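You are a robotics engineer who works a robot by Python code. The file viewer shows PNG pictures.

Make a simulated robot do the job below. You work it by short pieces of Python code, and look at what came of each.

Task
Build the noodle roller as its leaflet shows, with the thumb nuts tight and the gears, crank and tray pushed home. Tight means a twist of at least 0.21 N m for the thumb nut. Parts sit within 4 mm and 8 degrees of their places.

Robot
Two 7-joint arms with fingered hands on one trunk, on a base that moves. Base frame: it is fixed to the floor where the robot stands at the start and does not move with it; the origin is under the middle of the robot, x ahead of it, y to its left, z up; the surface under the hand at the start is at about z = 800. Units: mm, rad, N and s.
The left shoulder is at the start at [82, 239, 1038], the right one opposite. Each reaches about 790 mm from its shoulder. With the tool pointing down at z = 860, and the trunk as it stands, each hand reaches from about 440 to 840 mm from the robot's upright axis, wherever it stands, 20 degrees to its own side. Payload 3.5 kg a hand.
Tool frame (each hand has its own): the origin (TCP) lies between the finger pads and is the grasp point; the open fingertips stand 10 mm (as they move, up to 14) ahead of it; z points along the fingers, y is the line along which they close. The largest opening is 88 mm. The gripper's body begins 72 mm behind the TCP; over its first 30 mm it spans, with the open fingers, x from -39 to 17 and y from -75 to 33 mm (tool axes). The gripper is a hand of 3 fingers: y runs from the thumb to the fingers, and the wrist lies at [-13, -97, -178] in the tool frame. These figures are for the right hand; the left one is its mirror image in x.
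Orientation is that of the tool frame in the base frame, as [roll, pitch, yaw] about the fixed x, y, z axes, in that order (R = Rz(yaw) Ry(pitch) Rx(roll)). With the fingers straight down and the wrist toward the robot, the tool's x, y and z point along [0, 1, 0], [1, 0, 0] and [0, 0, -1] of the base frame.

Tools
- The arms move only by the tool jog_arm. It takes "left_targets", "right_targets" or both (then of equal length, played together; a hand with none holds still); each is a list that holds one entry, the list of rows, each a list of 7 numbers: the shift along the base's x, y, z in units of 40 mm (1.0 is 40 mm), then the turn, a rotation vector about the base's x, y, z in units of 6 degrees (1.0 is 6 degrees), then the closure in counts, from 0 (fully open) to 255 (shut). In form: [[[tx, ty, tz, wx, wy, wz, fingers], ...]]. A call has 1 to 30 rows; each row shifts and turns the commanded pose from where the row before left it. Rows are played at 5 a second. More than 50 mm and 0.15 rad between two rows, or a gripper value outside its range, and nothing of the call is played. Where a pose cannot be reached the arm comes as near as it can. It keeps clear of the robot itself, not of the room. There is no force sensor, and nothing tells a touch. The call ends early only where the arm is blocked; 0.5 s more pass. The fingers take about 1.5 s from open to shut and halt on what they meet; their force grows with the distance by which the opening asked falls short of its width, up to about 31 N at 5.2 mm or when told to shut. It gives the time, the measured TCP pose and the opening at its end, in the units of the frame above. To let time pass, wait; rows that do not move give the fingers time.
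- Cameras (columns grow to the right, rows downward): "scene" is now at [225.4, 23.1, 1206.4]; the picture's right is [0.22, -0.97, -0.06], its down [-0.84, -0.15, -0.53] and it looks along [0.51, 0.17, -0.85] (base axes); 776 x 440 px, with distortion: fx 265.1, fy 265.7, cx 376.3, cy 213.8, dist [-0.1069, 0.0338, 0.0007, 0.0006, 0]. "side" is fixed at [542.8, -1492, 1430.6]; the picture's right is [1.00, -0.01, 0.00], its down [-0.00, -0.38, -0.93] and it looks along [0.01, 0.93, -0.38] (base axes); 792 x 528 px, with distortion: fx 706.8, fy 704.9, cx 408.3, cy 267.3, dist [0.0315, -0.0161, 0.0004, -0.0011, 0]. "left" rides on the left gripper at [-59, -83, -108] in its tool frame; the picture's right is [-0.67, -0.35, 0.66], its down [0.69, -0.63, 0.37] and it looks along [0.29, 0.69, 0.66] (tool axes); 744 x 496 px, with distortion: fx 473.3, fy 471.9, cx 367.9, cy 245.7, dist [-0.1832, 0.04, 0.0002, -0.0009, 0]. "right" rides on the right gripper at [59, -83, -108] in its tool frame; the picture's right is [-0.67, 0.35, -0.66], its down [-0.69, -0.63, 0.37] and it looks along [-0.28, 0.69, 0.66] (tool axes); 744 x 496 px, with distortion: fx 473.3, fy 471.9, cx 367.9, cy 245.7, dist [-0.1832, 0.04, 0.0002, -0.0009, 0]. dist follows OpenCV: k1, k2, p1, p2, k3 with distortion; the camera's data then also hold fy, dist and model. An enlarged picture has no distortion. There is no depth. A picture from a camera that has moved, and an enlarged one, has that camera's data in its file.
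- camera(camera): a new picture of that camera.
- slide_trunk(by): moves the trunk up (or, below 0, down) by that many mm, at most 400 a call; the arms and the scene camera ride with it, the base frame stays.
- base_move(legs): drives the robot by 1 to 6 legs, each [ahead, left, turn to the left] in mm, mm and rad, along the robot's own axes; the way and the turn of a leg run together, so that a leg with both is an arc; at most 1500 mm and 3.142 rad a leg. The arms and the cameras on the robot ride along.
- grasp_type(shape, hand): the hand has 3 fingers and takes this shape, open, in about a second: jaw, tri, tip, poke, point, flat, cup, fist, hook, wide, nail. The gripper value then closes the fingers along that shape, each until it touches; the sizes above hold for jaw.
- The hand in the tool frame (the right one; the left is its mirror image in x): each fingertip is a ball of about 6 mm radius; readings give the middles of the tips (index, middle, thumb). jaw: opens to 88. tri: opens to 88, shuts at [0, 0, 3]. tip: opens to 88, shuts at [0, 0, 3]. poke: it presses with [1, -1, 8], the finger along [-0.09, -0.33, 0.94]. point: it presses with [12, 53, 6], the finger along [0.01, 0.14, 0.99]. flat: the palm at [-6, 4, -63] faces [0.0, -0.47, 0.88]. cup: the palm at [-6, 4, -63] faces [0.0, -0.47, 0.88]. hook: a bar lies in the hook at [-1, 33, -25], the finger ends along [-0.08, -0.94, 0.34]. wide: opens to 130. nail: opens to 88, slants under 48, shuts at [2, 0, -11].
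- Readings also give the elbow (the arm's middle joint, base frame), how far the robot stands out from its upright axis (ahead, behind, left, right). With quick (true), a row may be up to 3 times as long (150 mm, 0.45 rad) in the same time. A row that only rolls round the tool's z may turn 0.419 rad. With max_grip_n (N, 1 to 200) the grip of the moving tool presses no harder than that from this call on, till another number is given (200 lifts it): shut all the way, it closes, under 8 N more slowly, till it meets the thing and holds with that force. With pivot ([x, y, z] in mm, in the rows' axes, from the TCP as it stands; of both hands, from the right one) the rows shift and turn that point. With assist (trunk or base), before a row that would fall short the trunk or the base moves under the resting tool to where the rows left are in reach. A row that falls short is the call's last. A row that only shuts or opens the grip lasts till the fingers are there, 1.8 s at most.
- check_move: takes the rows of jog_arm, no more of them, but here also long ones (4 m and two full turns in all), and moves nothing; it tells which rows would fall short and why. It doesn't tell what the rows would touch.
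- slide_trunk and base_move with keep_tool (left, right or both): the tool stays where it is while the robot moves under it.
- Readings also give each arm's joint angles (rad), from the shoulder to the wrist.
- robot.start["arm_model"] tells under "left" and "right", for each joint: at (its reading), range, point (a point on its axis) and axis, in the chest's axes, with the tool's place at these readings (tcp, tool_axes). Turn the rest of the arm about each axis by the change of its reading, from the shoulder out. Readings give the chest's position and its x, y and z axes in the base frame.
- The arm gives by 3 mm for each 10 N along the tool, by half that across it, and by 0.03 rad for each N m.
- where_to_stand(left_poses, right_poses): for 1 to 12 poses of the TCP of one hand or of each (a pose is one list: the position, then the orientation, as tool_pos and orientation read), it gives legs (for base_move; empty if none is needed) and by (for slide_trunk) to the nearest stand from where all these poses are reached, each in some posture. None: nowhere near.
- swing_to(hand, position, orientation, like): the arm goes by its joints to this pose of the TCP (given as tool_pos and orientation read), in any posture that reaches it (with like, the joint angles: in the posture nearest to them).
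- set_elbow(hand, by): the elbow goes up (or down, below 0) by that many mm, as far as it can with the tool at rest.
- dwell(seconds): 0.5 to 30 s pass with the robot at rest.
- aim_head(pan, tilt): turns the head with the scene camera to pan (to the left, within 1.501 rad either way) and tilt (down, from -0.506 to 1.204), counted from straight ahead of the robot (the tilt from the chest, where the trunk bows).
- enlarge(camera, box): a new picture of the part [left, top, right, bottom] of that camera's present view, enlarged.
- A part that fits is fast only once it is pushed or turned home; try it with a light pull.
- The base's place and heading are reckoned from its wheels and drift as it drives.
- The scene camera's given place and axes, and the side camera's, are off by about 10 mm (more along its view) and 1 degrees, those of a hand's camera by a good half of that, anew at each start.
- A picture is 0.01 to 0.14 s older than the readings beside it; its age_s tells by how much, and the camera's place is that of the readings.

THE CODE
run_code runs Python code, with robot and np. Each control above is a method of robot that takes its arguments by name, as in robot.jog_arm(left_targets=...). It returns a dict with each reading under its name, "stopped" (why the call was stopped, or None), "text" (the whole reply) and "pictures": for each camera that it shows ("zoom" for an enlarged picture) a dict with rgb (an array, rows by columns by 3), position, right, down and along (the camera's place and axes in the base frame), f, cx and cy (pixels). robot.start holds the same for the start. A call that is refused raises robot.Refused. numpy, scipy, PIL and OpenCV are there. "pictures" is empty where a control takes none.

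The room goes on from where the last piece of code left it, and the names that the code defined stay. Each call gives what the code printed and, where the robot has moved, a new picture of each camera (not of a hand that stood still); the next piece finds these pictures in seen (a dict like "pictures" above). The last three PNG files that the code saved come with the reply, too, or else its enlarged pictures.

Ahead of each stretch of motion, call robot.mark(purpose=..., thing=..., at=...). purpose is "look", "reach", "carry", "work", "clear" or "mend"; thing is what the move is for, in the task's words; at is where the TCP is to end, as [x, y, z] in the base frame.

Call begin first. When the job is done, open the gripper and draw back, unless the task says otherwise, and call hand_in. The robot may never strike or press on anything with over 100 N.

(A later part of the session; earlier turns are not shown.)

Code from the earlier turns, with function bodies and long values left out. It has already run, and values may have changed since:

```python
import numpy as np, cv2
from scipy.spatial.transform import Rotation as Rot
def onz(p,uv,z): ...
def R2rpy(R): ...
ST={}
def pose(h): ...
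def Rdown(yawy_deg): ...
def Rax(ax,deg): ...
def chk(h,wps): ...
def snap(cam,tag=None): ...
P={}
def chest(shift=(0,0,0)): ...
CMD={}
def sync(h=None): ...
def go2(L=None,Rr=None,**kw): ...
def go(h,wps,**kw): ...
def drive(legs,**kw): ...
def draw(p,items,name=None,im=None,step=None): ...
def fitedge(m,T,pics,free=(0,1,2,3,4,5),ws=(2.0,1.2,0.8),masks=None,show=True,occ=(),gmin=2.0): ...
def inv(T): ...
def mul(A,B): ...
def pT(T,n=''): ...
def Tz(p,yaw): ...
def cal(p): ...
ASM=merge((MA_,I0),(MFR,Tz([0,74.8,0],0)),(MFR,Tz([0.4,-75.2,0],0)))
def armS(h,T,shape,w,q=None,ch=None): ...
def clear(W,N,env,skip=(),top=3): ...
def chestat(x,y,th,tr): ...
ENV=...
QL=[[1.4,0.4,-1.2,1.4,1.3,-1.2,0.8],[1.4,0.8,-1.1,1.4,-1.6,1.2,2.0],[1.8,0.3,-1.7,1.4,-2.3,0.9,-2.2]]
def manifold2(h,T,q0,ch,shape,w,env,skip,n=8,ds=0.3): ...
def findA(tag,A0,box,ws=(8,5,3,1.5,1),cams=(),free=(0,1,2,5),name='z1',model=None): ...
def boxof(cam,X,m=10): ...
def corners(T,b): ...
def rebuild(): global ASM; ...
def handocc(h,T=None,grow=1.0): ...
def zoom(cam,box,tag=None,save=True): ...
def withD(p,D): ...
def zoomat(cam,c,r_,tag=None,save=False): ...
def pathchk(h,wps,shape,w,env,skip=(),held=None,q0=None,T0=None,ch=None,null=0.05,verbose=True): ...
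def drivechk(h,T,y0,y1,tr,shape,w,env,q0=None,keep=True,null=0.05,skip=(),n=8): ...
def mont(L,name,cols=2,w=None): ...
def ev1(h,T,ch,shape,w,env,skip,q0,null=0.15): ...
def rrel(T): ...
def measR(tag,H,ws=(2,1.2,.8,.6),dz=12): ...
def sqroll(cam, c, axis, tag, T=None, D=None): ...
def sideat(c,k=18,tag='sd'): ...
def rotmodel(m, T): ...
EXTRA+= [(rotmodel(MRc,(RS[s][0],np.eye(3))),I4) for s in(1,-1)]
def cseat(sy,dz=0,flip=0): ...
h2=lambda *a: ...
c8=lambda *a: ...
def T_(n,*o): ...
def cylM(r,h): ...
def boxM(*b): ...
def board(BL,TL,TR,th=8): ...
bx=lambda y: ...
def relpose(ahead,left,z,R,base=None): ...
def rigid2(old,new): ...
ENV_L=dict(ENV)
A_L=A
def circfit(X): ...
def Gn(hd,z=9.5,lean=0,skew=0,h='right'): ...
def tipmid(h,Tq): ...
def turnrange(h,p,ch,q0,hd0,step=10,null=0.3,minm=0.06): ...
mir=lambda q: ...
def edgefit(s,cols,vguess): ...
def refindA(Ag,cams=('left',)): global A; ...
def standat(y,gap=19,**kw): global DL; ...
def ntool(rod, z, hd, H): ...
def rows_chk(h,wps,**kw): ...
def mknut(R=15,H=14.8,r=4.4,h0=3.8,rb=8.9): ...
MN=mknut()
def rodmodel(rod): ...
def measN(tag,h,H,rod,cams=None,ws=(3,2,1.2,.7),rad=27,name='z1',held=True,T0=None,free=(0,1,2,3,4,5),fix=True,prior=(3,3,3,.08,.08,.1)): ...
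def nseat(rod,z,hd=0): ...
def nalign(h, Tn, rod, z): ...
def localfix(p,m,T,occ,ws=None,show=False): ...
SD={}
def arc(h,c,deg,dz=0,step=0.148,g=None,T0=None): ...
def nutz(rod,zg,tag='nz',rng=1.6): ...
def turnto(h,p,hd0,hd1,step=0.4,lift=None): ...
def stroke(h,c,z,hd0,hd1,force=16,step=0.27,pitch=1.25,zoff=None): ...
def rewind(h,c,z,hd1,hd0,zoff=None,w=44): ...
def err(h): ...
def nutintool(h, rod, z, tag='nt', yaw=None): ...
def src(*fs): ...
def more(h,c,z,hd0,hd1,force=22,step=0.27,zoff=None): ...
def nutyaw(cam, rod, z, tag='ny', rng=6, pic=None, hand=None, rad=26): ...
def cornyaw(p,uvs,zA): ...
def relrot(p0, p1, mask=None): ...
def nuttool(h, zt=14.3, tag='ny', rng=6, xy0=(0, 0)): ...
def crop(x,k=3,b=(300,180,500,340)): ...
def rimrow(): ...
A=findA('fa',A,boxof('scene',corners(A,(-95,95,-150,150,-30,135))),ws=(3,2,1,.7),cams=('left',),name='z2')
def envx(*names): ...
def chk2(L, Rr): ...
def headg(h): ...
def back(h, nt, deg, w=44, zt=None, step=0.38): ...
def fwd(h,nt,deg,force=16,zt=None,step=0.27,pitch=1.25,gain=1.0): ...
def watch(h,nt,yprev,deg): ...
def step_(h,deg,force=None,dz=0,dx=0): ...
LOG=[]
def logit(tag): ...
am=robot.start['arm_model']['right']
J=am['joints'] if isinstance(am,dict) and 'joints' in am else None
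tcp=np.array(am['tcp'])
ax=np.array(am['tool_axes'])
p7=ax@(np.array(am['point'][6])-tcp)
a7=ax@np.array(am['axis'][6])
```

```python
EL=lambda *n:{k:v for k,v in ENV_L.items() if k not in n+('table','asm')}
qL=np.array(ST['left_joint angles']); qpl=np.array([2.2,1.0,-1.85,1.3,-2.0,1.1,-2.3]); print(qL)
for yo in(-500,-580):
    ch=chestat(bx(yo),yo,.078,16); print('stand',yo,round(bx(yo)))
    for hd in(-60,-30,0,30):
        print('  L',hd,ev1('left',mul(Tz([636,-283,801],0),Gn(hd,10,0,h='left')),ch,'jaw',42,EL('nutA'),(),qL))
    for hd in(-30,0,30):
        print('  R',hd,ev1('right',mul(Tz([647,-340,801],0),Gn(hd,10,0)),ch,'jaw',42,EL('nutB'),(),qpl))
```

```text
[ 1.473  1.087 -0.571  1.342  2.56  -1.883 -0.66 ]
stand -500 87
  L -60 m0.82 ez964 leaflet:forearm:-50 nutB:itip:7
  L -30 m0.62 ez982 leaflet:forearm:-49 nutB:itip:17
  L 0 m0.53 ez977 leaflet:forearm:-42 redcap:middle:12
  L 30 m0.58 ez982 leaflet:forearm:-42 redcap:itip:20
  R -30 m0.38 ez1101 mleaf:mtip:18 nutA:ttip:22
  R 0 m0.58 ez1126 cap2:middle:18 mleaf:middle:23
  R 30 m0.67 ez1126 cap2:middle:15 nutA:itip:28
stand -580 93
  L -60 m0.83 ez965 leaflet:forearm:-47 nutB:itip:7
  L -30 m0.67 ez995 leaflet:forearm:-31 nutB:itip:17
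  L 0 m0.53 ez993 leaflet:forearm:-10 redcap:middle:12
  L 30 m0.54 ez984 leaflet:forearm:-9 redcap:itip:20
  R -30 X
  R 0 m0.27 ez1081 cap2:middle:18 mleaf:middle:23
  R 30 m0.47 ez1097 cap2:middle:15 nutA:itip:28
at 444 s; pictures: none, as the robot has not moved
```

```python
for k in list(ENV_L):
    if k not in ENV: ENV_L.pop(k); print('dropped',k)
for yo,tr in((-560,16),(-620,16),(-620,90)):
    ch=chestat(bx(yo),yo,.078,tr); print('stand',yo,tr)
    for nut,pos,hd in(('nutA',(636,-283),25),('nutB',(647,-340),-10)):
        print('  L',nut,hd); manifold2('left',mul(Tz([*pos,801],0),Gn(hd,10,0,h='left')),qL,ch,'jaw',42,EL(nut),(),n=3,ds=.4)
    for hd in(20,40):
        print('  R B',hd,ev1('right',mul(Tz([647,-340,801],0),Gn(hd,10,0)),ch,'jaw',42,EL('nutB'),(),qpl),'| q6<0',ev1('right',mul(Tz([647,-340,801],0),Gn(hd,10,0)),ch,'jaw',42,EL('nutB'),(),QL[0]))
```

```text
dropped nutC
dropped cap2
stand -560 16
  L nutA 25
    [ 0.79  0.58 -0.26  1.97  1.1  -2.31  1.72] m 0.55 [ 342. -174.  841.] [(-20.5, 'leaflet', 'upper'), (-1.4, 'plate', 'forearm')]
    [ 0.87  0.8  -0.46  1.97  1.21 -2.17  1.86] m 0.54 [ 349. -129.  888.] [(-25.7, 'leaflet', 'forearm'), (19.1, 'redcap', 'index')]
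    [ 1.01  0.99 -0.69  1.98  1.27 -1.99  1.96] m 0.53 [ 358. -100.  942.] [(-23.4, 'leaflet', 'forearm'), (19.1, 'redcap', 'index')]
    [ 1.19  1.12 -0.95  1.99  1.3  -1.82  2.03] m 0.53 [366. -87. 994.] [(-16.8, 'leaflet', 'forearm'), (19.1, 'redcap', 'index')]
    [ 1.4   1.2  -1.23  1.99  1.3  -1.66  2.09] m 0.52 [ 375.  -86. 1040.] [(-8.4, 'leaflet', 'forearm'), (19.1, 'redcap', 'index')]
    [ 1.62  1.23 -1.52  2.    1.3  -1.51  2.14] m 0.52 [ 383.  -93. 1082.] [(2.1, 'leaflet', 'forearm'), (19.1, 'redcap', 'index')]
    [ 1.84  1.21 -1.81  2.    1.28 -1.35  2.19] m 0.52 [ 390. -107. 1121.] [(14.3, 'leaflet', 'forearm'), (19.1, 'redcap', 'index')]
  L nutB -10
    [ 0.8   0.52 -0.21  1.92  1.16 -1.99  1.  ] m 0.59 [ 347. -189.  835.] [(-13.8, 'plate', 'forearm'), (-11.1, 'leaflet', 'upper')]
    [ 0.87  0.75 -0.41  1.93  1.22 -1.79  1.12] m 0.59 [ 353. -139.  879.] [(-27.0, 'leaflet', 'forearm'), (25.0, 'mleaf', 'itip')]
    [ 1.    0.94 -0.65  1.93  1.25 -1.59  1.2 ] m 0.58 [ 361. -107.  932.] [(-27.3, 'leaflet', 'forearm'), (25.0, 'mleaf', 'itip')]
    [ 1.16  1.08 -0.9   1.94  1.26 -1.4   1.28] m 0.57 [369. -92. 984.] [(-20.3, 'leaflet', 'forearm'), (25.0, 'mleaf', 'itip')]
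    [ 1.36  1.17 -1.18  1.95  1.25 -1.23  1.35] m 0.56 [ 377.  -88. 1031.] [(-13.8, 'leaflet', 'forearm'), (25.0, 'mleaf', 'itip')]
    [ 1.58  1.21 -1.46  1.95  1.22 -1.07  1.41] m 0.56 [ 385.  -94. 1073.] [(-3.9, 'leaflet', 'forearm'), (25.0, 'mleaf', 'itip')]
    [ 1.8   1.2  -1.75  1.95  1.18 -0.92  1.49] m 0.56 [ 392. -107. 1112.] [(8.1, 'leaflet', 'forearm'), (25.0, 'mleaf', 'itip')]
  R B 20 m0.49 ez1106 nutA:itip:33 mleaf:mtip:35 | q6<0 m0.47 ez997 nutA:itip:33 mleaf:mtip:35
  R B 40 m0.58 ez1105 nutA:itip:23 redcap:middle:33 | q6<0 m0.55 ez992 nutA:itip:23 redcap:middle:33
stand -620 16
  L nutA 25
    [ 0.71  0.67 -0.13  1.96  1.1  -2.18  1.53] m 0.56 [ 322. -205.  844.] [(-22.8, 'plate', 'upper'), (15.4, 'leaflet', 'upper')]
    [ 0.77  0.9  -0.33  1.96  1.19 -2.02  1.67] m 0.55 [ 322. -159.  893.] [(7.7, 'leaflet', 'forearm'), (19.1, 'redcap', 'index')]
    [ 0.88  1.1  -0.56  1.97  1.24 -1.84  1.77] m 0.54 [ 326. -131.  948.] [(8.4, 'leaflet', 'forearm'), (19.1, 'redcap', 'index')]
    [ 1.05  1.25 -0.82  1.98  1.26 -1.67  1.84] m 0.54 [ 332. -119.  998.] [(13.4, 'leaflet', 'forearm'), (19.1, 'redcap', 'index')]
    [ 1.25  1.34 -1.11  1.99  1.26 -1.52  1.9 ] m 0.53 [ 339. -117. 1041.] [(19.1, 'redcap', 'index'), (20.7, 'leaflet', 'forearm')]
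    [ 1.48  1.38 -1.4   1.99  1.25 -1.39  1.95] m 0.52 [ 346. -122. 1077.] [(19.1, 'redcap', 'index'), (28.2, 'leaflet', 'forearm')]
    [ 1.71  1.38 -1.7   1.99  1.23 -1.27  2.  ] m 0.52 [ 354. -132. 1109.] [(19.1, 'redcap', 'index'), (34.9, 'nutB', 'ttip')]
  L nutB -10
    [ 0.73  0.65 -0.12  1.91  1.25 -1.9   0.88] m 0.60 [ 329. -210.  844.] [(-27.3, 'plate', 'upper'), (17.1, 'leaflet', 'upper')]
    [ 0.79  0.88 -0.32  1.92  1.29 -1.68  0.97] m 0.60 [ 328. -164.  892.] [(6.1, 'leaflet', 'forearm'), (25.0, 'mleaf', 'itip')]
    [ 0.89  1.08 -0.55  1.92  1.31 -1.46  1.04] m 0.59 [ 331. -136.  944.] [(4.7, 'leaflet', 'forearm'), (25.0, 'mleaf', 'itip')]
    [ 1.05  1.22 -0.81  1.93  1.31 -1.27  1.1 ] m 0.58 [ 337. -123.  994.] [(9.6, 'leaflet', 'forearm'), (25.0, 'mleaf', 'itip')]
    [ 1.25  1.31 -1.09  1.94  1.29 -1.11  1.15] m 0.57 [ 344. -121. 1036.] [(16.0, 'leaflet', 'forearm'), (25.0, 'mleaf', 'itip')]
    [ 1.47  1.35 -1.38  1.95  1.26 -0.97  1.21] m 0.57 [ 351. -125. 1073.] [(24.1, 'leaflet', 'forearm'), (25.0, 'mleaf', 'itip')]
    [ 1.7   1.36 -1.68  1.95  1.22 -0.84  1.27] m 0.57 [ 359. -134. 1106.] [(25.0, 'mleaf', 'itip'), (32.7, 'leaflet', 'forearm')]
  R B 20 m0.22 ez1065 nutA:itip:33 mleaf:mtip:35 | q6<0 m0.21 ez1015 nutA:itip:33 mleaf:mtip:35
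  R B 40 m0.34 ez1070 nutA:itip:23 redcap:middle:33 | q6<0 m0.31 ez1008 nutA:itip:23 redcap:middle:33
stand -620 90
  L nutA 25
    [ 0.56  0.36 -0.02  1.72  0.64 -1.84  1.11] m 0.76 [ 281. -279.  878.] [(-4.3, 'plate', 'upper'), (19.1, 'redcap', 'index')]
    [ 0.58  0.57 -0.22  1.72  0.79 -1.79  1.31] m 0.79 [ 283. -226.  907.] [(19.1, 'plate', 'upper'), (19.1, 'redcap', 'index')]
    [ 0.65  0.78 -0.45  1.73  0.91 -1.7   1.49] m 0.78 [ 291. -183.  948.] [(19.1, 'redcap', 'index'), (34.9, 'nutB', 'ttip')]
    [ 0.78  0.96 -0.7   1.74  0.98 -1.58  1.64] m 0.78 [ 303. -156.  996.] [(19.1, 'redcap', 'index'), (34.9, 'nutB', 'ttip')]
    [ 0.95  1.08 -0.98  1.75  1.03 -1.44  1.76] m 0.77 [ 318. -143. 1043.] [(19.1, 'redcap', 'index'), (34.9, 'nutB', 'ttip')]
    [ 1.14  1.15 -1.27  1.75  1.05 -1.31  1.86] m 0.76 [ 334. -141. 1086.] [(19.1, 'redcap', 'index'), (34.9, 'nutB', 'ttip')]
    [ 1.35  1.17 -1.57  1.75  1.05 -1.19  1.96] m 0.76 [ 349. -148. 1124.] [(19.1, 'redcap', 'index'), (34.9, 'nutB', 'ttip')]
  L nutB -10
    [ 0.59  0.41 -0.07  1.68  0.95 -1.66  0.54] m 0.81 [ 289. -267.  888.] [(-2.2, 'plate', 'upper'), (25.0, 'mleaf', 'itip')]
    [ 0.63  0.63 -0.29  1.68  1.04 -1.5   0.69] m 0.83 [ 292. -215.  921.] [(25.0, 'mleaf', 'itip'), (32.2, 'plate', 'upper')]
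    [ 0.71  0.83 -0.53  1.68  1.1  -1.33  0.82] m 0.83 [ 301. -177.  965.] [(25.0, 'mleaf', 'itip'), (33.6, 'nutA', 'ttip')]
    [ 0.85  0.99 -0.8   1.69  1.12 -1.15  0.93] m 0.82 [ 314. -154. 1013.] [(25.0, 'mleaf', 'itip'), (33.6, 'nutA', 'ttip')]
    [ 1.02  1.09 -1.08  1.7   1.12 -0.99  1.03] m 0.81 [ 329. -145. 1057.] [(25.0, 'mleaf', 'itip'), (33.6, 'nutA', 'ttip')]
    [ 1.22  1.14 -1.37  1.7   1.1  -0.84  1.14] m 0.81 [ 344. -147. 1097.] [(25.0, 'mleaf', 'itip'), (33.6, 'nutA', 'ttip')]
    [ 1.42  1.15 -1.65  1.71  1.05 -0.71  1.26] m 0.81 [ 358. -155. 1133.] [(25.0, 'mleaf', 'itip'), (33.6, 'nutA', 'ttip')]
  R B 20 X | q6<0 X
  R B 40 X | q6<0 X
at 444 s; pictures: none, as the robot has not moved
```

```python
b=ST['robot x, y, heading']; th=np.degrees(b[2]); sync()
RL=Rdown(th-15); RR=Rdown(th+360-5)
TL=relpose(570,180,1112,RL); TR=relpose(520,-220,1112,RR)
wL=[dict(p=np.array([540,1105,1070.]),R=Rax([0,0,1],40)@CMD['left'][1],v=30,w=.14),dict(p=TL[0],R=TL[1],v=30,w=.14)]
wR=[dict(p=np.array([470,780,1050.]),R=Rdown(225),v=30,w=.148),dict(p=np.array([490,700,1090.]),R=Rdown(300),v=30,w=.148),dict(p=TR[0],R=TR[1],v=30,w=.148)]
q1,_=pathchk('left',wL,'jaw',40,ENV); q2,_=pathchk('right',wR,'jaw',42,ENV); chk2(wL,wR)
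for h,q,a in(('left',q1,(570,180,1112,Rdown(4.5-15))),('right',q2,(520,-220,1112,Rdown(4.5-5)))):
    print(h); drivechk(h,relpose(*a,base=(bx(820),820,.078)),820,-660,16,'jaw',42,EL(),q0=q,keep=False,n=12)
```

```text
wp 0 [ 540. 1105. 1070.] (192.9, 'asm', 'middle')  m 0.37 e 0 [ 1.58  1.21 -0.66  1.64  2.09 -1.59  0.07] [ 240. 1309. 1093.]
  wp 1 [ 510. 1076. 1112.] (213.5, 'asm', 'itip')  m 0.77 e 0 [ 1.94  1.24 -0.98  1.7   2.09 -1.81  1.26] [ 239. 1290. 1163.]
  wp 0 [ 470.  780. 1050.] (31.0, 'asm', 'mtip')  m 0.12 e 0 [ 2.55  0.57 -2.17  1.18 -1.69  2.69 -1.07] [ 329.  655. 1263.]
  wp 1 [ 490.  700. 1090.] (78.9, 'asm', 'itip')  m 0.20 e 0 [ 2.74  0.99 -2.06  1.75 -2.02  2.14 -1.75] [ 279.  536. 1303.]
  wp 2 [ 505.  673. 1112.] (119.8, 'asm', 'ttip')  m 0.24 e 0 [ 2.53  1.43 -1.7   1.93 -1.99  1.65 -2.55] [ 258.  419. 1238.]
every row is in reach
left fingertips at the last pose, as now bent (base frame): [[534.0, 1068.0, 1110.0], [536.0, 1082.0, 1109.0], [482.0, 1081.0, 1111.0]]
right fingertips at the last pose, as now bent (base frame): [[533.0, 680.0, 1110.0], [533.0, 665.0, 1110.0], [479.0, 673.0, 1111.0]]
left
  y 820 m 0.78 e 0 [ 1.94  1.24 -0.99  1.7   2.08 -1.8   1.25] [ 272. 1267. 1165.] [(224.0, 'wall', 'middle'), (252.8, 'tray', 'upper')]
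  y 685 m 0.78 e 0 [ 1.95  1.24 -1.    1.7   2.08 -1.79  1.25] [ 282. 1132. 1166.] [(222.2, 'sill', 'middle'), (224.0, 'wall', 'middle')]
  y 551 m 0.78 e 0 [ 1.95  1.24 -1.01  1.7   2.09 -1.79  1.24] [ 292.  998. 1167.] [(193.8, 'spindle', 'upper'), (207.3, 'sill', 'middle')]
  y 416 m 0.78 e 0 [ 1.96  1.24 -1.02  1.7   2.09 -1.78  1.24] [ 302.  863. 1168.] [(147.5, 'spindle', 'upper'), (151.7, 'posts', 'upper')]
  y 282 m 0.78 e 0 [ 1.96  1.24 -1.02  1.7   2.09 -1.78  1.24] [ 312.  729. 1169.] [(111.6, 'posts', 'upper'), (141.7, 'spindle', 'upper')]
  y 147 m 0.78 e 0 [ 1.97  1.25 -1.03  1.7   2.09 -1.77  1.24] [ 322.  594. 1170.] [(110.5, 'posts', 'upper'), (139.4, 'leaflet', 'ttip')]
  y 13 m 0.78 e 0 [ 1.97  1.25 -1.04  1.7   2.09 -1.77  1.24] [ 332.  460. 1170.] [(110.8, 'posts', 'upper'), (113.4, 'leaflet', 'ttip')]
  y -122 m 0.77 e 0 [ 1.97  1.25 -1.04  1.7   2.09 -1.77  1.23] [ 342.  325. 1171.] [(103.0, 'leaflet', 'forearm'), (121.9, 'posts', 'upper')]
  y -256 m 0.77 e 0 [ 1.98  1.25 -1.04  1.7   2.09 -1.76  1.23] [ 352.  191. 1171.] [(99.4, 'leaflet', 'upper'), (177.5, 'posts', 'upper')]
  y -391 m 0.77 e 0 [ 1.98  1.25 -1.05  1.7   2.09 -1.76  1.23] [ 363.   56. 1172.] [(101.0, 'leaflet', 'upper'), (208.3, 'sill', 'middle')]
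  y -525 m 0.77 e 0 [ 1.98  1.25 -1.05  1.7   2.09 -1.76  1.23] [ 373.  -78. 1172.] [(102.5, 'leaflet', 'upper'), (171.4, 'mleaf', 'mtip')]
  y -660 m 0.77 e 0 [ 1.98  1.25 -1.06  1.7   2.09 -1.76  1.23] [ 383. -213. 1173.] [(116.2, 'leaflet', 'upper'), (153.3, 'mleaf', 'mtip')]
right
  y 820 m 0.44 e 0 [ 2.49  1.44 -1.66  1.93 -2.01  1.67 -2.56] [ 266.  395. 1235.] [(140.4, 'posts', 'upper'), (167.4, 'spindle', 'upper')]
  y 685 m 0.44 e 0 [ 2.46  1.44 -1.63  1.93 -2.03  1.69 -2.56] [ 278.  259. 1232.] [(139.4, 'posts', 'upper'), (183.3, 'leaflet', 'forearm')]
  y 551 m 0.43 e 0 [ 2.44  1.44 -1.6   1.93 -2.04  1.7  -2.57] [ 290.  124. 1230.] [(107.3, 'leaflet', 'ttip'), (138.8, 'posts', 'upper')]
  y 416 m 0.43 e 0 [ 2.43  1.44 -1.59  1.93 -2.05  1.71 -2.57] [ 302.  -10. 1229.] [(71.0, 'leaflet', 'ttip'), (152.7, 'posts', 'upper')]
  y 282 m 0.43 e 0 [ 2.42  1.44 -1.57  1.93 -2.05  1.71 -2.58] [ 313. -145. 1228.] [(71.7, 'leaflet', 'ttip'), (193.5, 'guard', 'itip')]
  y 147 m 0.42 e 0 [ 2.41  1.44 -1.56  1.93 -2.06  1.72 -2.58] [ 324. -280. 1227.] [(72.4, 'leaflet', 'ttip'), (244.4, 'tube', 'mtip')]
  y 13 m 0.42 e 0 [ 2.41  1.44 -1.56  1.93 -2.06  1.72 -2.58] [ 335. -414. 1226.] [(79.1, 'leaflet', 'ttip'), (215.4, 'plate', 'upper')]
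  y -122 m 0.42 e 0 [ 2.4   1.44 -1.55  1.93 -2.06  1.72 -2.58] [ 346. -549. 1226.] [(178.3, 'leaflet', 'ttip'), (210.8, 'mleaf', 'mtip')]
  y -256 m 0.42 e 0 [ 2.4   1.44 -1.55  1.93 -2.06  1.73 -2.58] [ 357. -684. 1225.] [(198.5, 'mleaf', 'mtip'), (209.8, 'plate', 'upper')]
  y -391 m 0.42 e 0 [ 2.4   1.44 -1.55  1.93 -2.06  1.73 -2.58] [ 367. -818. 1225.] [(197.6, 'mleaf', 'mtip'), (205.1, 'stone1', 'upper')]
  y -525 m 0.42 e 0 [ 2.4   1.44 -1.54  1.93 -2.06  1.73 -2.58] [ 378. -953. 1225.] [(196.8, 'mleaf', 'mtip'), (204.3, 'stone2', 'upper')]
  y -660 m 0.42 e 0 [ 2.39  1.44 -1.54  1.93 -2.06  1.73 -2.58] [  388. -1087.  1225.] [(202.6, 'mleaf', 'mtip'), (215.0, 'stone2', 'upper')]
at 444 s; pictures: scene, side
```

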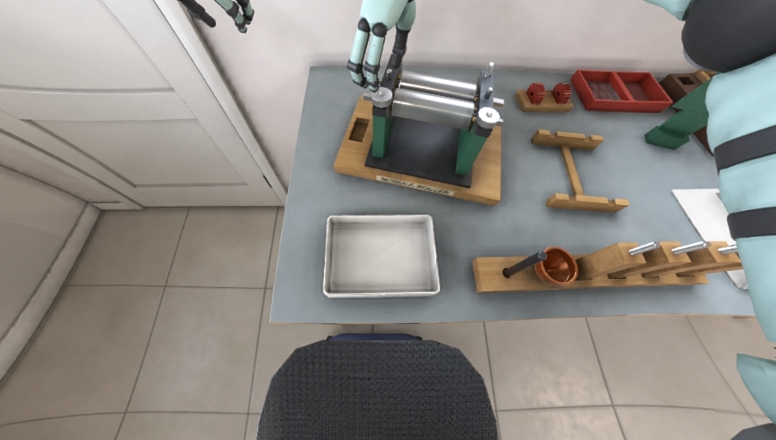

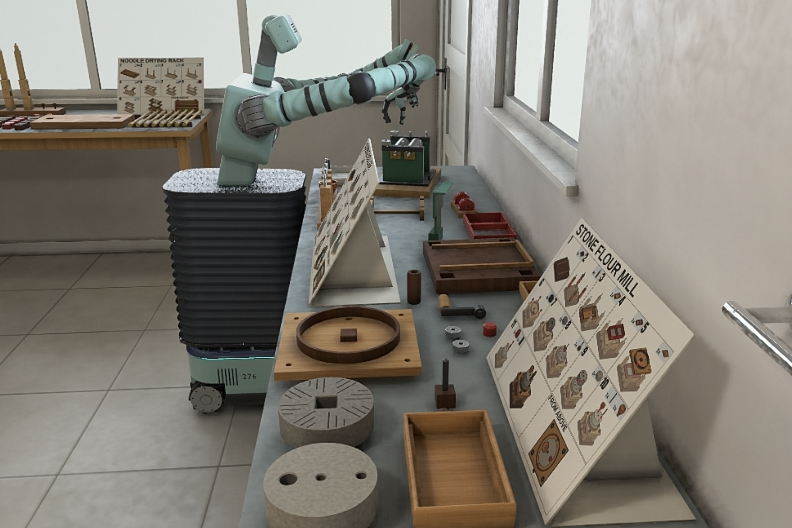

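```python
def driveto(x,y,th,**kw):
    x0,y0,t0=ST['robot x, y, heading']; n=int(np.ceil(np.hypot(x-x0,y-y0)/1480)); legs=[]
    for k in range(n):
        tm=t0+(th-t0)*(k+.5)/n; dx,dy=(x-x0)/n,(y-y0)/n; legs.append([dx*np.cos(tm)+dy*np.sin(tm),-dx*np.sin(tm)+dy*np.cos(tm),(th-t0)/n])
    return drive(legs,**kw)
robot.mark(purpose='reach',thing='thumb nut',at=[656.0,-321.0,812.0])
r=go2(L=wL,Rr=wR,quiet=True); print(r['stopped']); err('left'); err('right'); print(ST['left_elbow'] if 'left_elbow' in ST else '', ST['right_elbow'] if 'right_elbow' in ST else '')
for h in('left','right'):
    W,N=armS(h,pose(h),'jaw',42,np.array(ST[h+'_joint angles']),chest()); b=ST['robot x, y, heading']; ah=(W[:,0]-b[0])*np.cos(b[2])+(W[:,1]-b[1])*np.sin(b[2]); m=(ah>330)&(ah<480); print(h,'lowest point over the leaflet band',(W[m,2]-W[m,3]).min().round())
```

```text
None
   t 450.0 meas-cmd [-0.5 -2.   0. ] [-0.04  0.1  -0.29] tips [[-5.2, 25.8, 2.0], [9.6, 26.2, 4.2], [0.6, -27.7, 1.2]] q [ 1.94  1.24 -0.99  1.71  2.09 -1.8   1.25]
   t 450.0 meas-cmd [-0.7 -0.4  0.9] [-0.06  0.15 -0.15] tips [[5.1, 27.2, 3.8], [-10.0, 27.1, 3.4], [-0.3, -27.0, 3.0]] q [ 2.67  1.41 -1.9   1.93 -1.9   1.54 -2.51]
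[233.2, 1290.6, 1168.9] [241.9, 423.7, 1262.0]
left lowest point over the leaflet band 1128.0
right lowest point over the leaflet band 1204.0
at 450 s; pictures: scene, right, left, side
```

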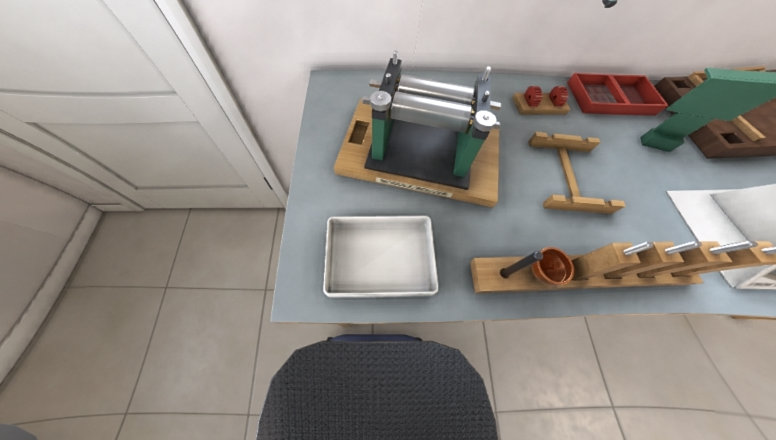

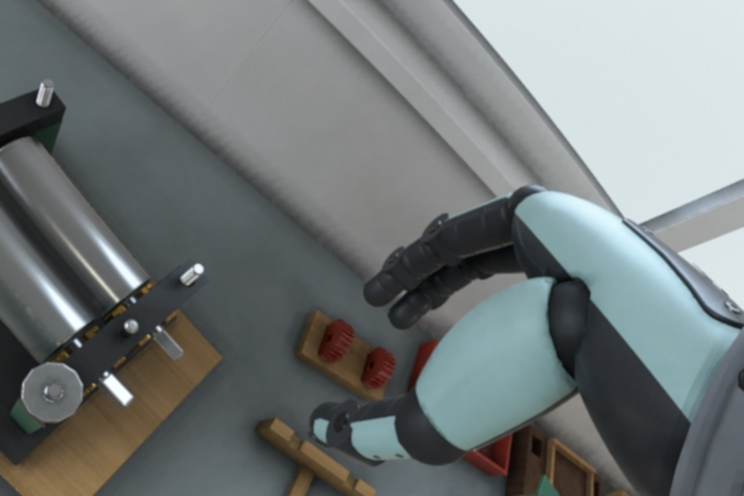

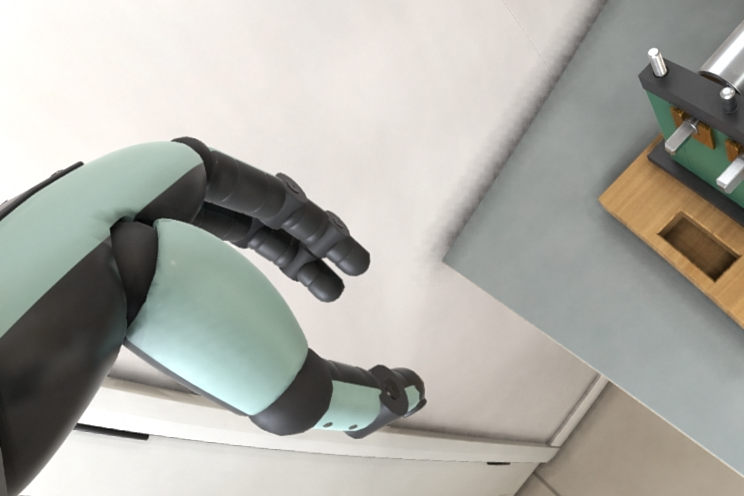

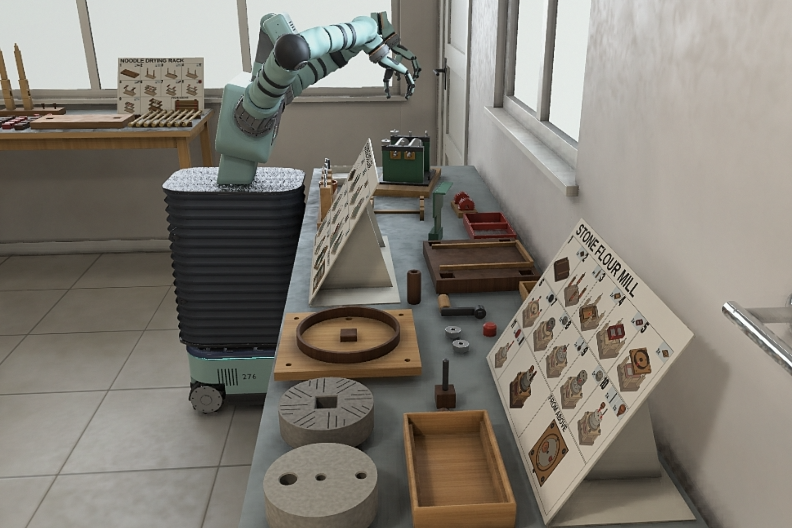

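```python
A=findA('fa',A,boxof('scene',corners(A,(-95,95,-150,150,-30,135))),ws=(3,2,1,.7),cams=('left','right'),name=None); ENV['asm']=(ASM,A); A450=A
gc=mul(mul(A,inv(A_L)),Tz([702,505,832],0))[0]
zoomat('right',gc,55,'g450_r'); zoomat('scene',gc,55,'g450_s'); P['g450_side']=withD(sideat(gc,22,'g450_sd'),mul(A,SD['rel'])); snap('right','g450_rf')
mont([P['g450_r'],P['g450_s'],P['g450_side']],'z1')
standat(-665,45); print(ST['robot x, y, heading'])
```

```text
edges: ['fa_s n1067 in0.65', 'fa_left n331 in0.70', 'fa_right n675 in0.60']
A [524.2 805.8 832.2] rpy deg [ 0.   0.  -7.1]
left p [ 664.  -376.8 1111.2] y [ 0.994 -0.112 -0.004] z [-0.004 -0.001 -1.   ] w 39.5 q [ 1.94  1.24 -0.99  1.71  2.09 -1.8   1.25] elb [ 380. -174. 1170.]
right p [ 675.5 -779.  1112.6] y [ 0.998  0.066 -0.004] z [-0.003 -0.003 -1.   ] w 39.6 q [ 2.67  1.41 -1.9   1.93 -1.9   1.54 -2.51] elb [  420. -1040.  1261.]
t 457.9 base [125.2, -640.9, 0.152] chest [176.8, -635.9, 1057.8]
[125.2, -640.9, 0.152]
at 458 s; pictures: scene, right, left, side, z1.png
```

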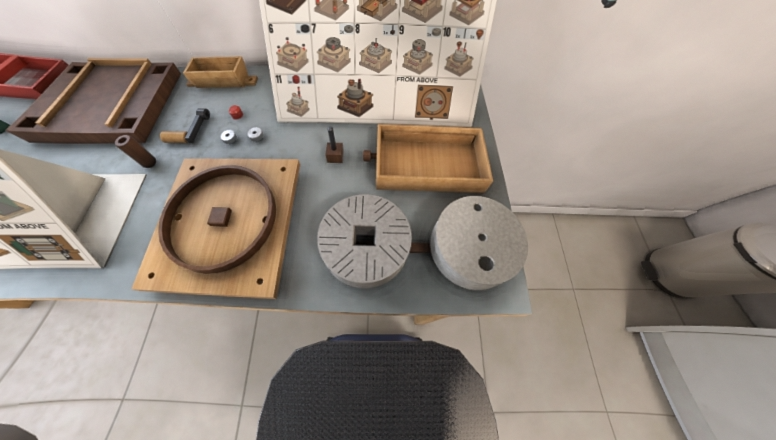

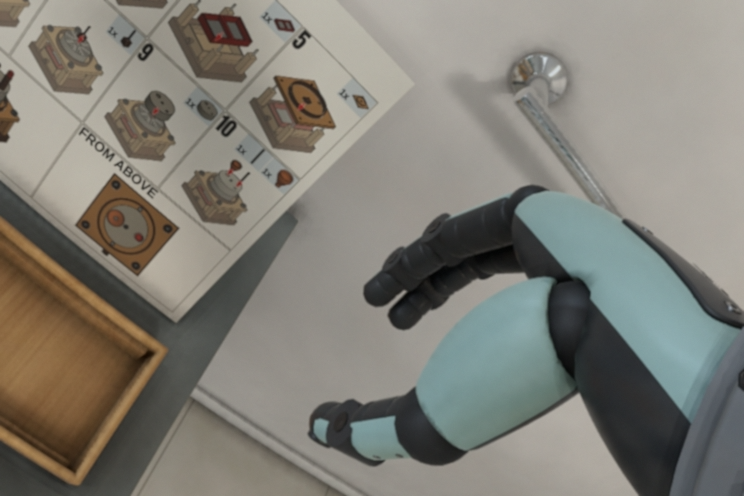

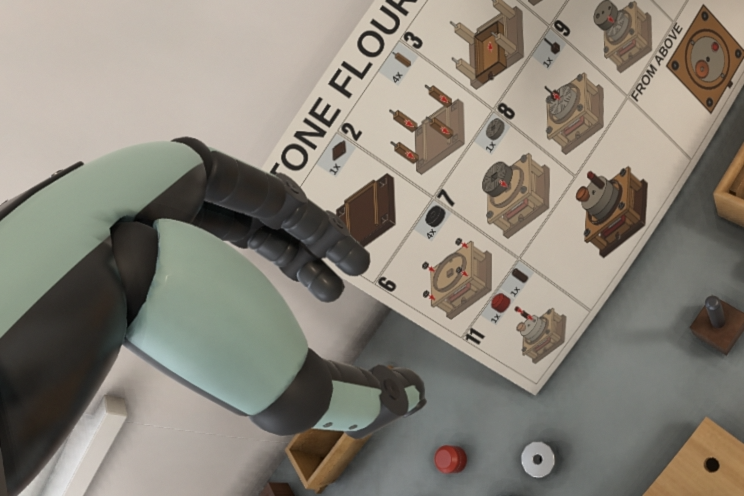

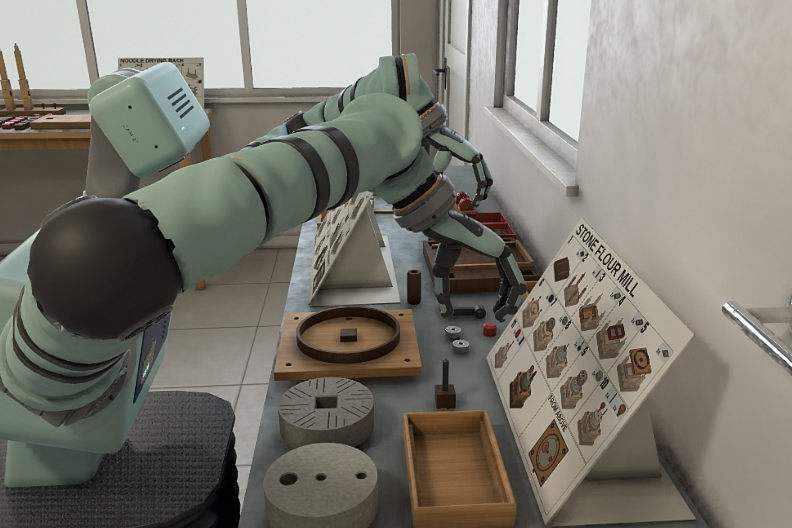

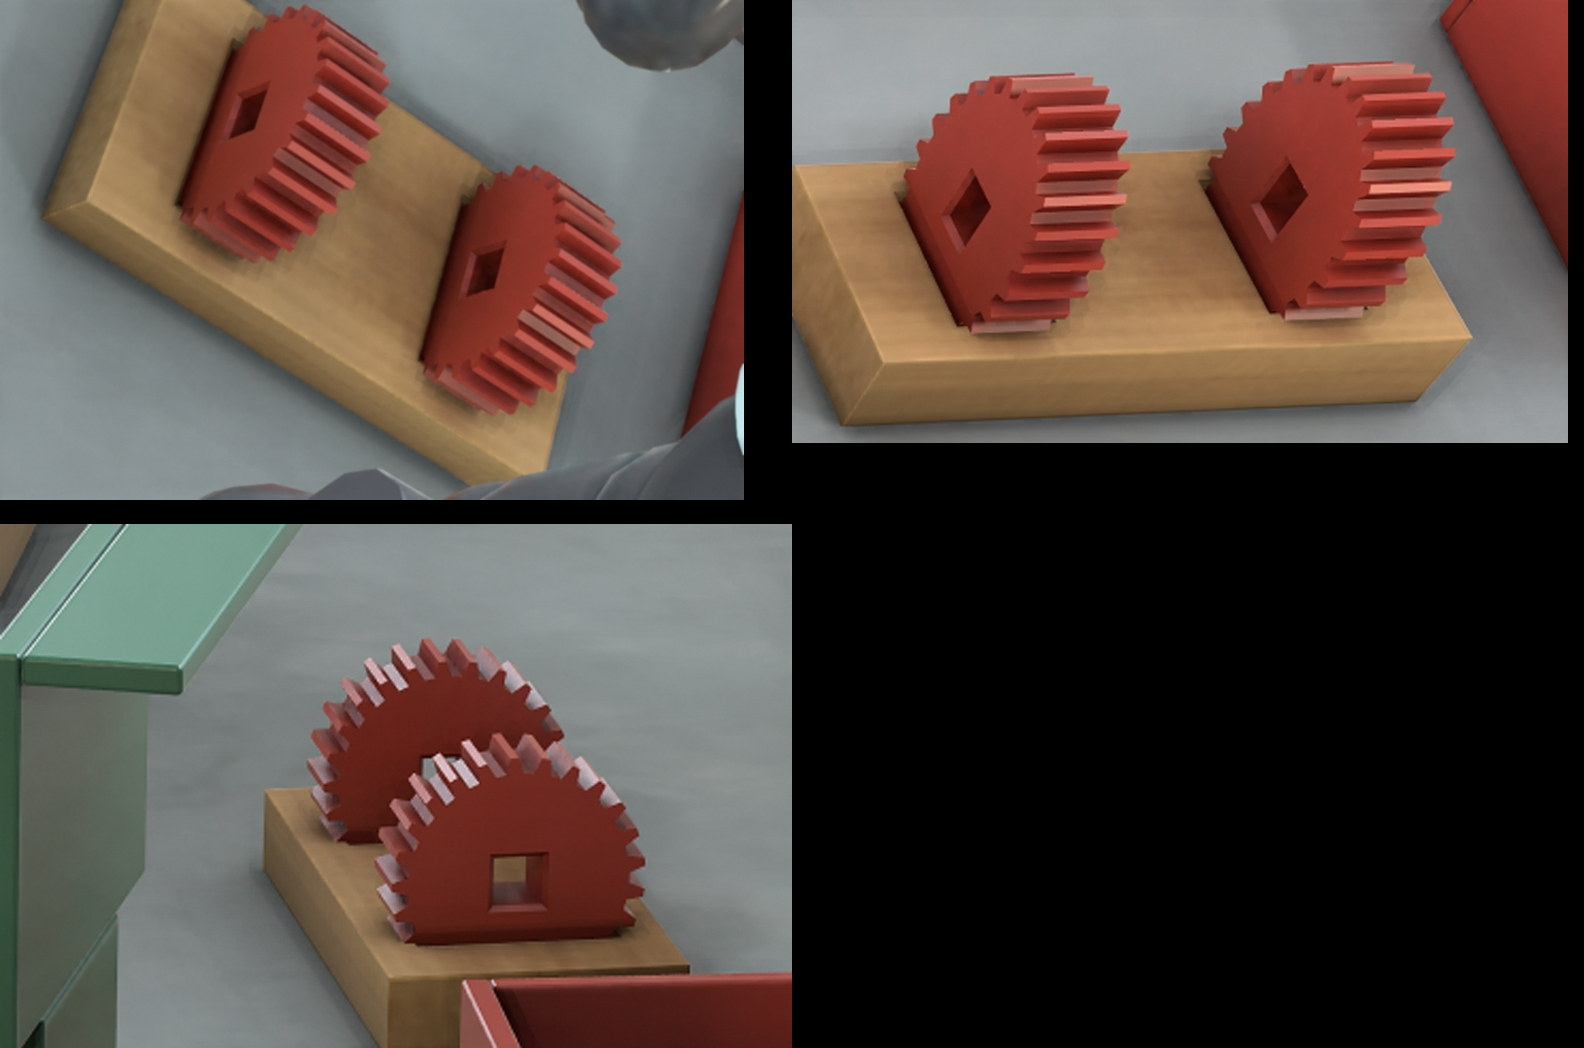

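```python
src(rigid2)
ps=cal(snap('scene','rs2')); pl=cal(snap('left','rl2'))
gA=onz(ps,(227,134),815); gB=onz(ps,(254,132),815); print(gA,gB,onz(pl,(538,459),815))
res={}
for nm,g in(('nutA',gA),('nutB',gB)):
    pics=[zoomat('scene',g,30,nm+'_s')]+([zoomat('left',g,30,nm+'_l')] if nm=='nutB' else [])
    T=fitedge(MN,Tz([g[0],g[1],800.5],0),pics,free=(0,1,5) if nm=='nutA' else (0,1,2,5),ws=(6,3,1.5,.8),gmin=5); res[nm]=(T,pics); pT(T,nm)
zr=zoom('scene',[140,40,300,200],'rs2z',False)
mont([draw(q,[(MN,T)]) for T,pics in res.values() for q in pics]+[zr],'z1')
```

```text
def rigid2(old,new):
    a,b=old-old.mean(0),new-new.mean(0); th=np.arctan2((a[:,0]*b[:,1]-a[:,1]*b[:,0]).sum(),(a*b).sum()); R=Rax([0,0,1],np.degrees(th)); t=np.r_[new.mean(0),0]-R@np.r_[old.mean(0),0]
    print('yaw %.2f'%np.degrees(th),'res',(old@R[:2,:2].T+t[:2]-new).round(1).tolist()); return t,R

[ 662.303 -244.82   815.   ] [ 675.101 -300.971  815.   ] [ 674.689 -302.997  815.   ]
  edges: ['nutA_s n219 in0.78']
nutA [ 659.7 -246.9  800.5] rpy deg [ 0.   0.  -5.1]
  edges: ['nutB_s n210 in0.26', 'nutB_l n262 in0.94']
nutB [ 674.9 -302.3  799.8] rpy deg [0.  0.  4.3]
at 458 s; pictures: z1.png
```

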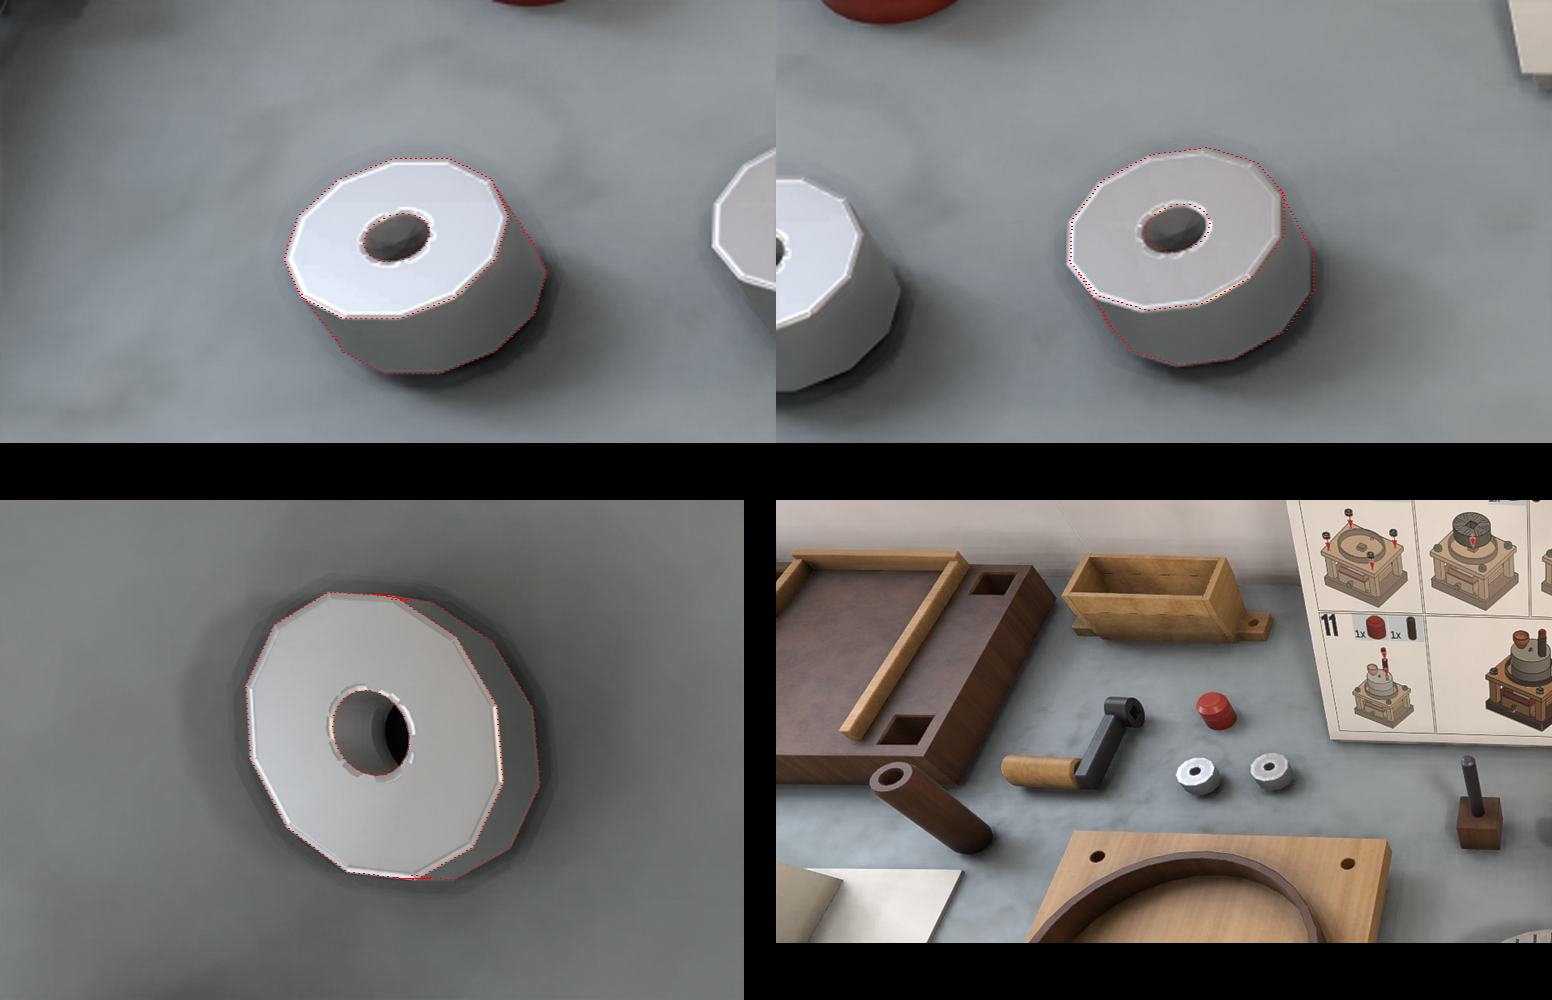

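```python
zr=cal(zr)
new=np.array([res['nutA'][0][0][:2],res['nutB'][0][0][:2],onz(zr,(1214-776,700-500),822)[:2],onz(zr,(892-776,778-500),871)[:2],onz(zr,(1332-776,744-500),803)[:2]]); print(new.round(1))
old=np.array([(636,-283),(647,-340),(706,-273),(564,-128),(692,-375.)])
DR=rigid2(old,new)
def remap(D):
    for k in ENV: ENV[k]=(ENV[k][0],mul(D,ENV_L[k][1]))
    b=ST['robot x, y, heading']; bl=mul(inv(D),Tz([b[0],b[1],0],np.degrees(b[2]))); print('base in the old frame',bl[0].round(),R2rpy(bl[1])[2].round(3),'gap',round(205.6+(1010-bl[0][1])*.078-bl[0][0]-218))
remap(DR)
e1,e2=onz(ps,(130,301),800),onz(ps,(528,316),800); print('table edge',e1.round(),e2.round(),np.degrees(np.arctan2(e2[0]-e1[0],e1[1]-e2[1])))
NB=res['nutB'][0]; NA=res['nutA'][0]; NB=Tz([*NB[0][:2],800.3],0); NA=Tz([*NA[0][:2],800.3],0)
Tg=mul(NB,Gn(-4,10,0,h='left')); sync()
wL=[dict(p=Tg[0]+[-12,-15,160],R=Tg[1],v=40),dict(p=Tg[0]+[0,0,34],v=32)]
pathchk('left',wL,'jaw',40,envx('table','nutB','asm')); pathchk('left',[dict(p=Tg[0])],'jaw',40,envx('table','nutB','asm'),T0=(wL[1]['p'],Tg[1]),q0=_[0] if False else None); chk('left',wL)
```

```text
[[ 659.7 -246.9]
 [ 674.9 -302.3]
 [ 729.4 -237.2]
 [ 575.6  -99.5]
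 [ 716.3 -336. ]]
yaw 3.47 res [[-1.3, -1.5], [-2.1, -2.3], [-1.8, 3.1], [1.6, 1.5], [3.6, -0.8]]
base in the old frame [  80. -643.    0.] 0.091 gap 37
table edge [ 319. -209.  800.] [ 401. -840.  800.] 7.331815573660331
  wp 0 [ 663. -318.  973.] (81.8, 'leaflet', 'forearm')  m 0.62 e 0 [ 1.55  1.39 -0.99  1.89  1.75 -1.43  1.12] [ 338. -131. 1105.]
  wp 1 [ 675. -303.  847.] (38.1, 'mleaf', 'itip')  m 0.61 e 0 [ 1.29  1.32 -1.04  1.85  1.41 -1.15  1.07] [ 339. -128. 1048.]
  wp 0 [ 675. -303.  813.] (26.7, 'mleaf', 'itip')  m 0.67 e 0 [ 1.2   1.27 -1.02  1.83  1.32 -1.11  1.07] [ 339. -130. 1027.]
left 4 rows: every row is in reach
left fingertips at the last pose, as now bent (base frame): [[700.0, -310.0, 845.0], [701.0, -295.0, 844.0], [647.0, -301.0, 846.0]]
at 458 s; pictures: scene, side
```

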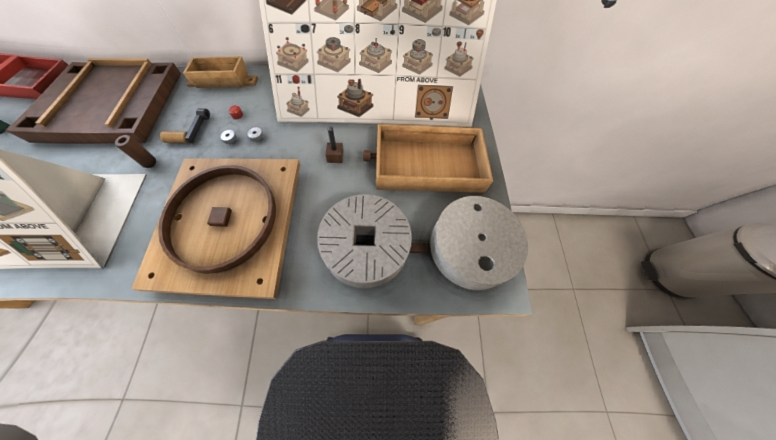

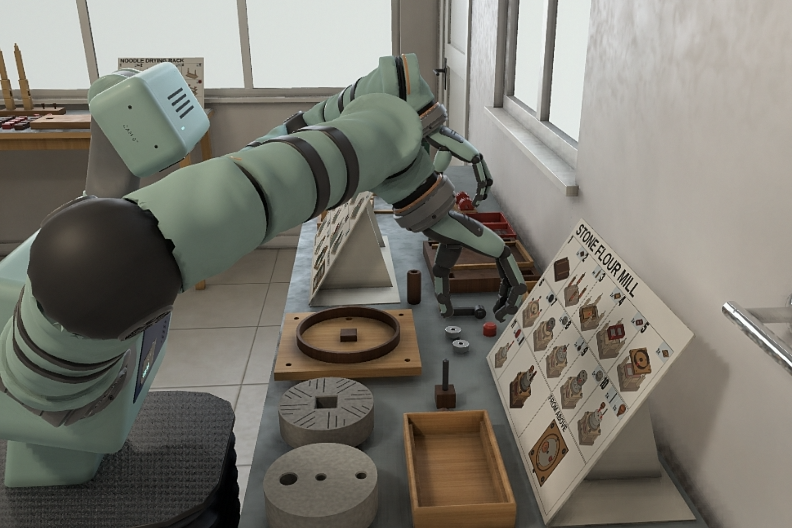

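```python
draw(ps,[ENV['leaflet'],ENV['mleaf'],ENV['plate']],'z2')
c=corners(ENV['leaflet'][1],(0,8,-425,0,0,297)); print(c.round()[[0,1]],onz(ps,(102,267),803).round())
d=np.linalg.norm(onz(ps,(102,267),803)[:2]-c[np.argmin(c[:,1]+10*c[:,2])][:2]); print(d)
if d<18:
    robot.mark(purpose='reach',thing='thumb nut',at=[float(x) for x in Tg[0]])
    r=go('left',wL,quiet=True); err('left'); print(ST['left_elbow'])
    W,N=armS('left',pose('left'),'jaw',40,np.array(ST['left_joint angles']),chest()); print(clear(W,N,envx('table','nutB','asm')))
    nt,y,im=nuttool('left',zt=46,rng=6); Tq=pose('left'); print(Tq[0]+Tq[1]@nt)
    Ts=fitedge(MN,NB,[zoomat('scene',NB[0]+[0,0,8],30,'nb_s2')],free=(0,1,5),ws=(3,1.5,.8),gmin=5,occ=[handocc('left')]); print(mul(inv(Tq),Ts)[0])
    mont([im,zoom('side',[430,290,510,365],'sd',False)],'z1')
```

```text
[[ 361. -132.  799.]
 [ 504. -114. 1059.]] [ 362. -132.  803.]
5.808094056670242
   t 459.9 meas-cmd [-0.2 -3.   2.4] [ 0.19  0.19 -0.06] tips [[-5.2, 25.8, 2.0], [9.6, 26.2, 4.2], [0.6, -27.7, 1.2]] q [ 1.28  1.32 -1.01  1.88  1.42 -1.19  1.09]
[338.0, -126.5, 1045.8]
[(37.5, 'mleaf', 'itip'), (43.2, 'leaflet', 'forearm'), (47.1, 'nutA', 'ttip')]
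   nut in tool [ 2.2 -2.3 48. ] yaw 10.8 hand hd(A) 2.7 score 7.18
[ 672.425 -303.741  801.383]
  edges: ['nb_s2 n204 in0.84']
[ 3.513 -0.583 49.113]
at 460 s; pictures: scene, left, side, z2.png, z1.png
```

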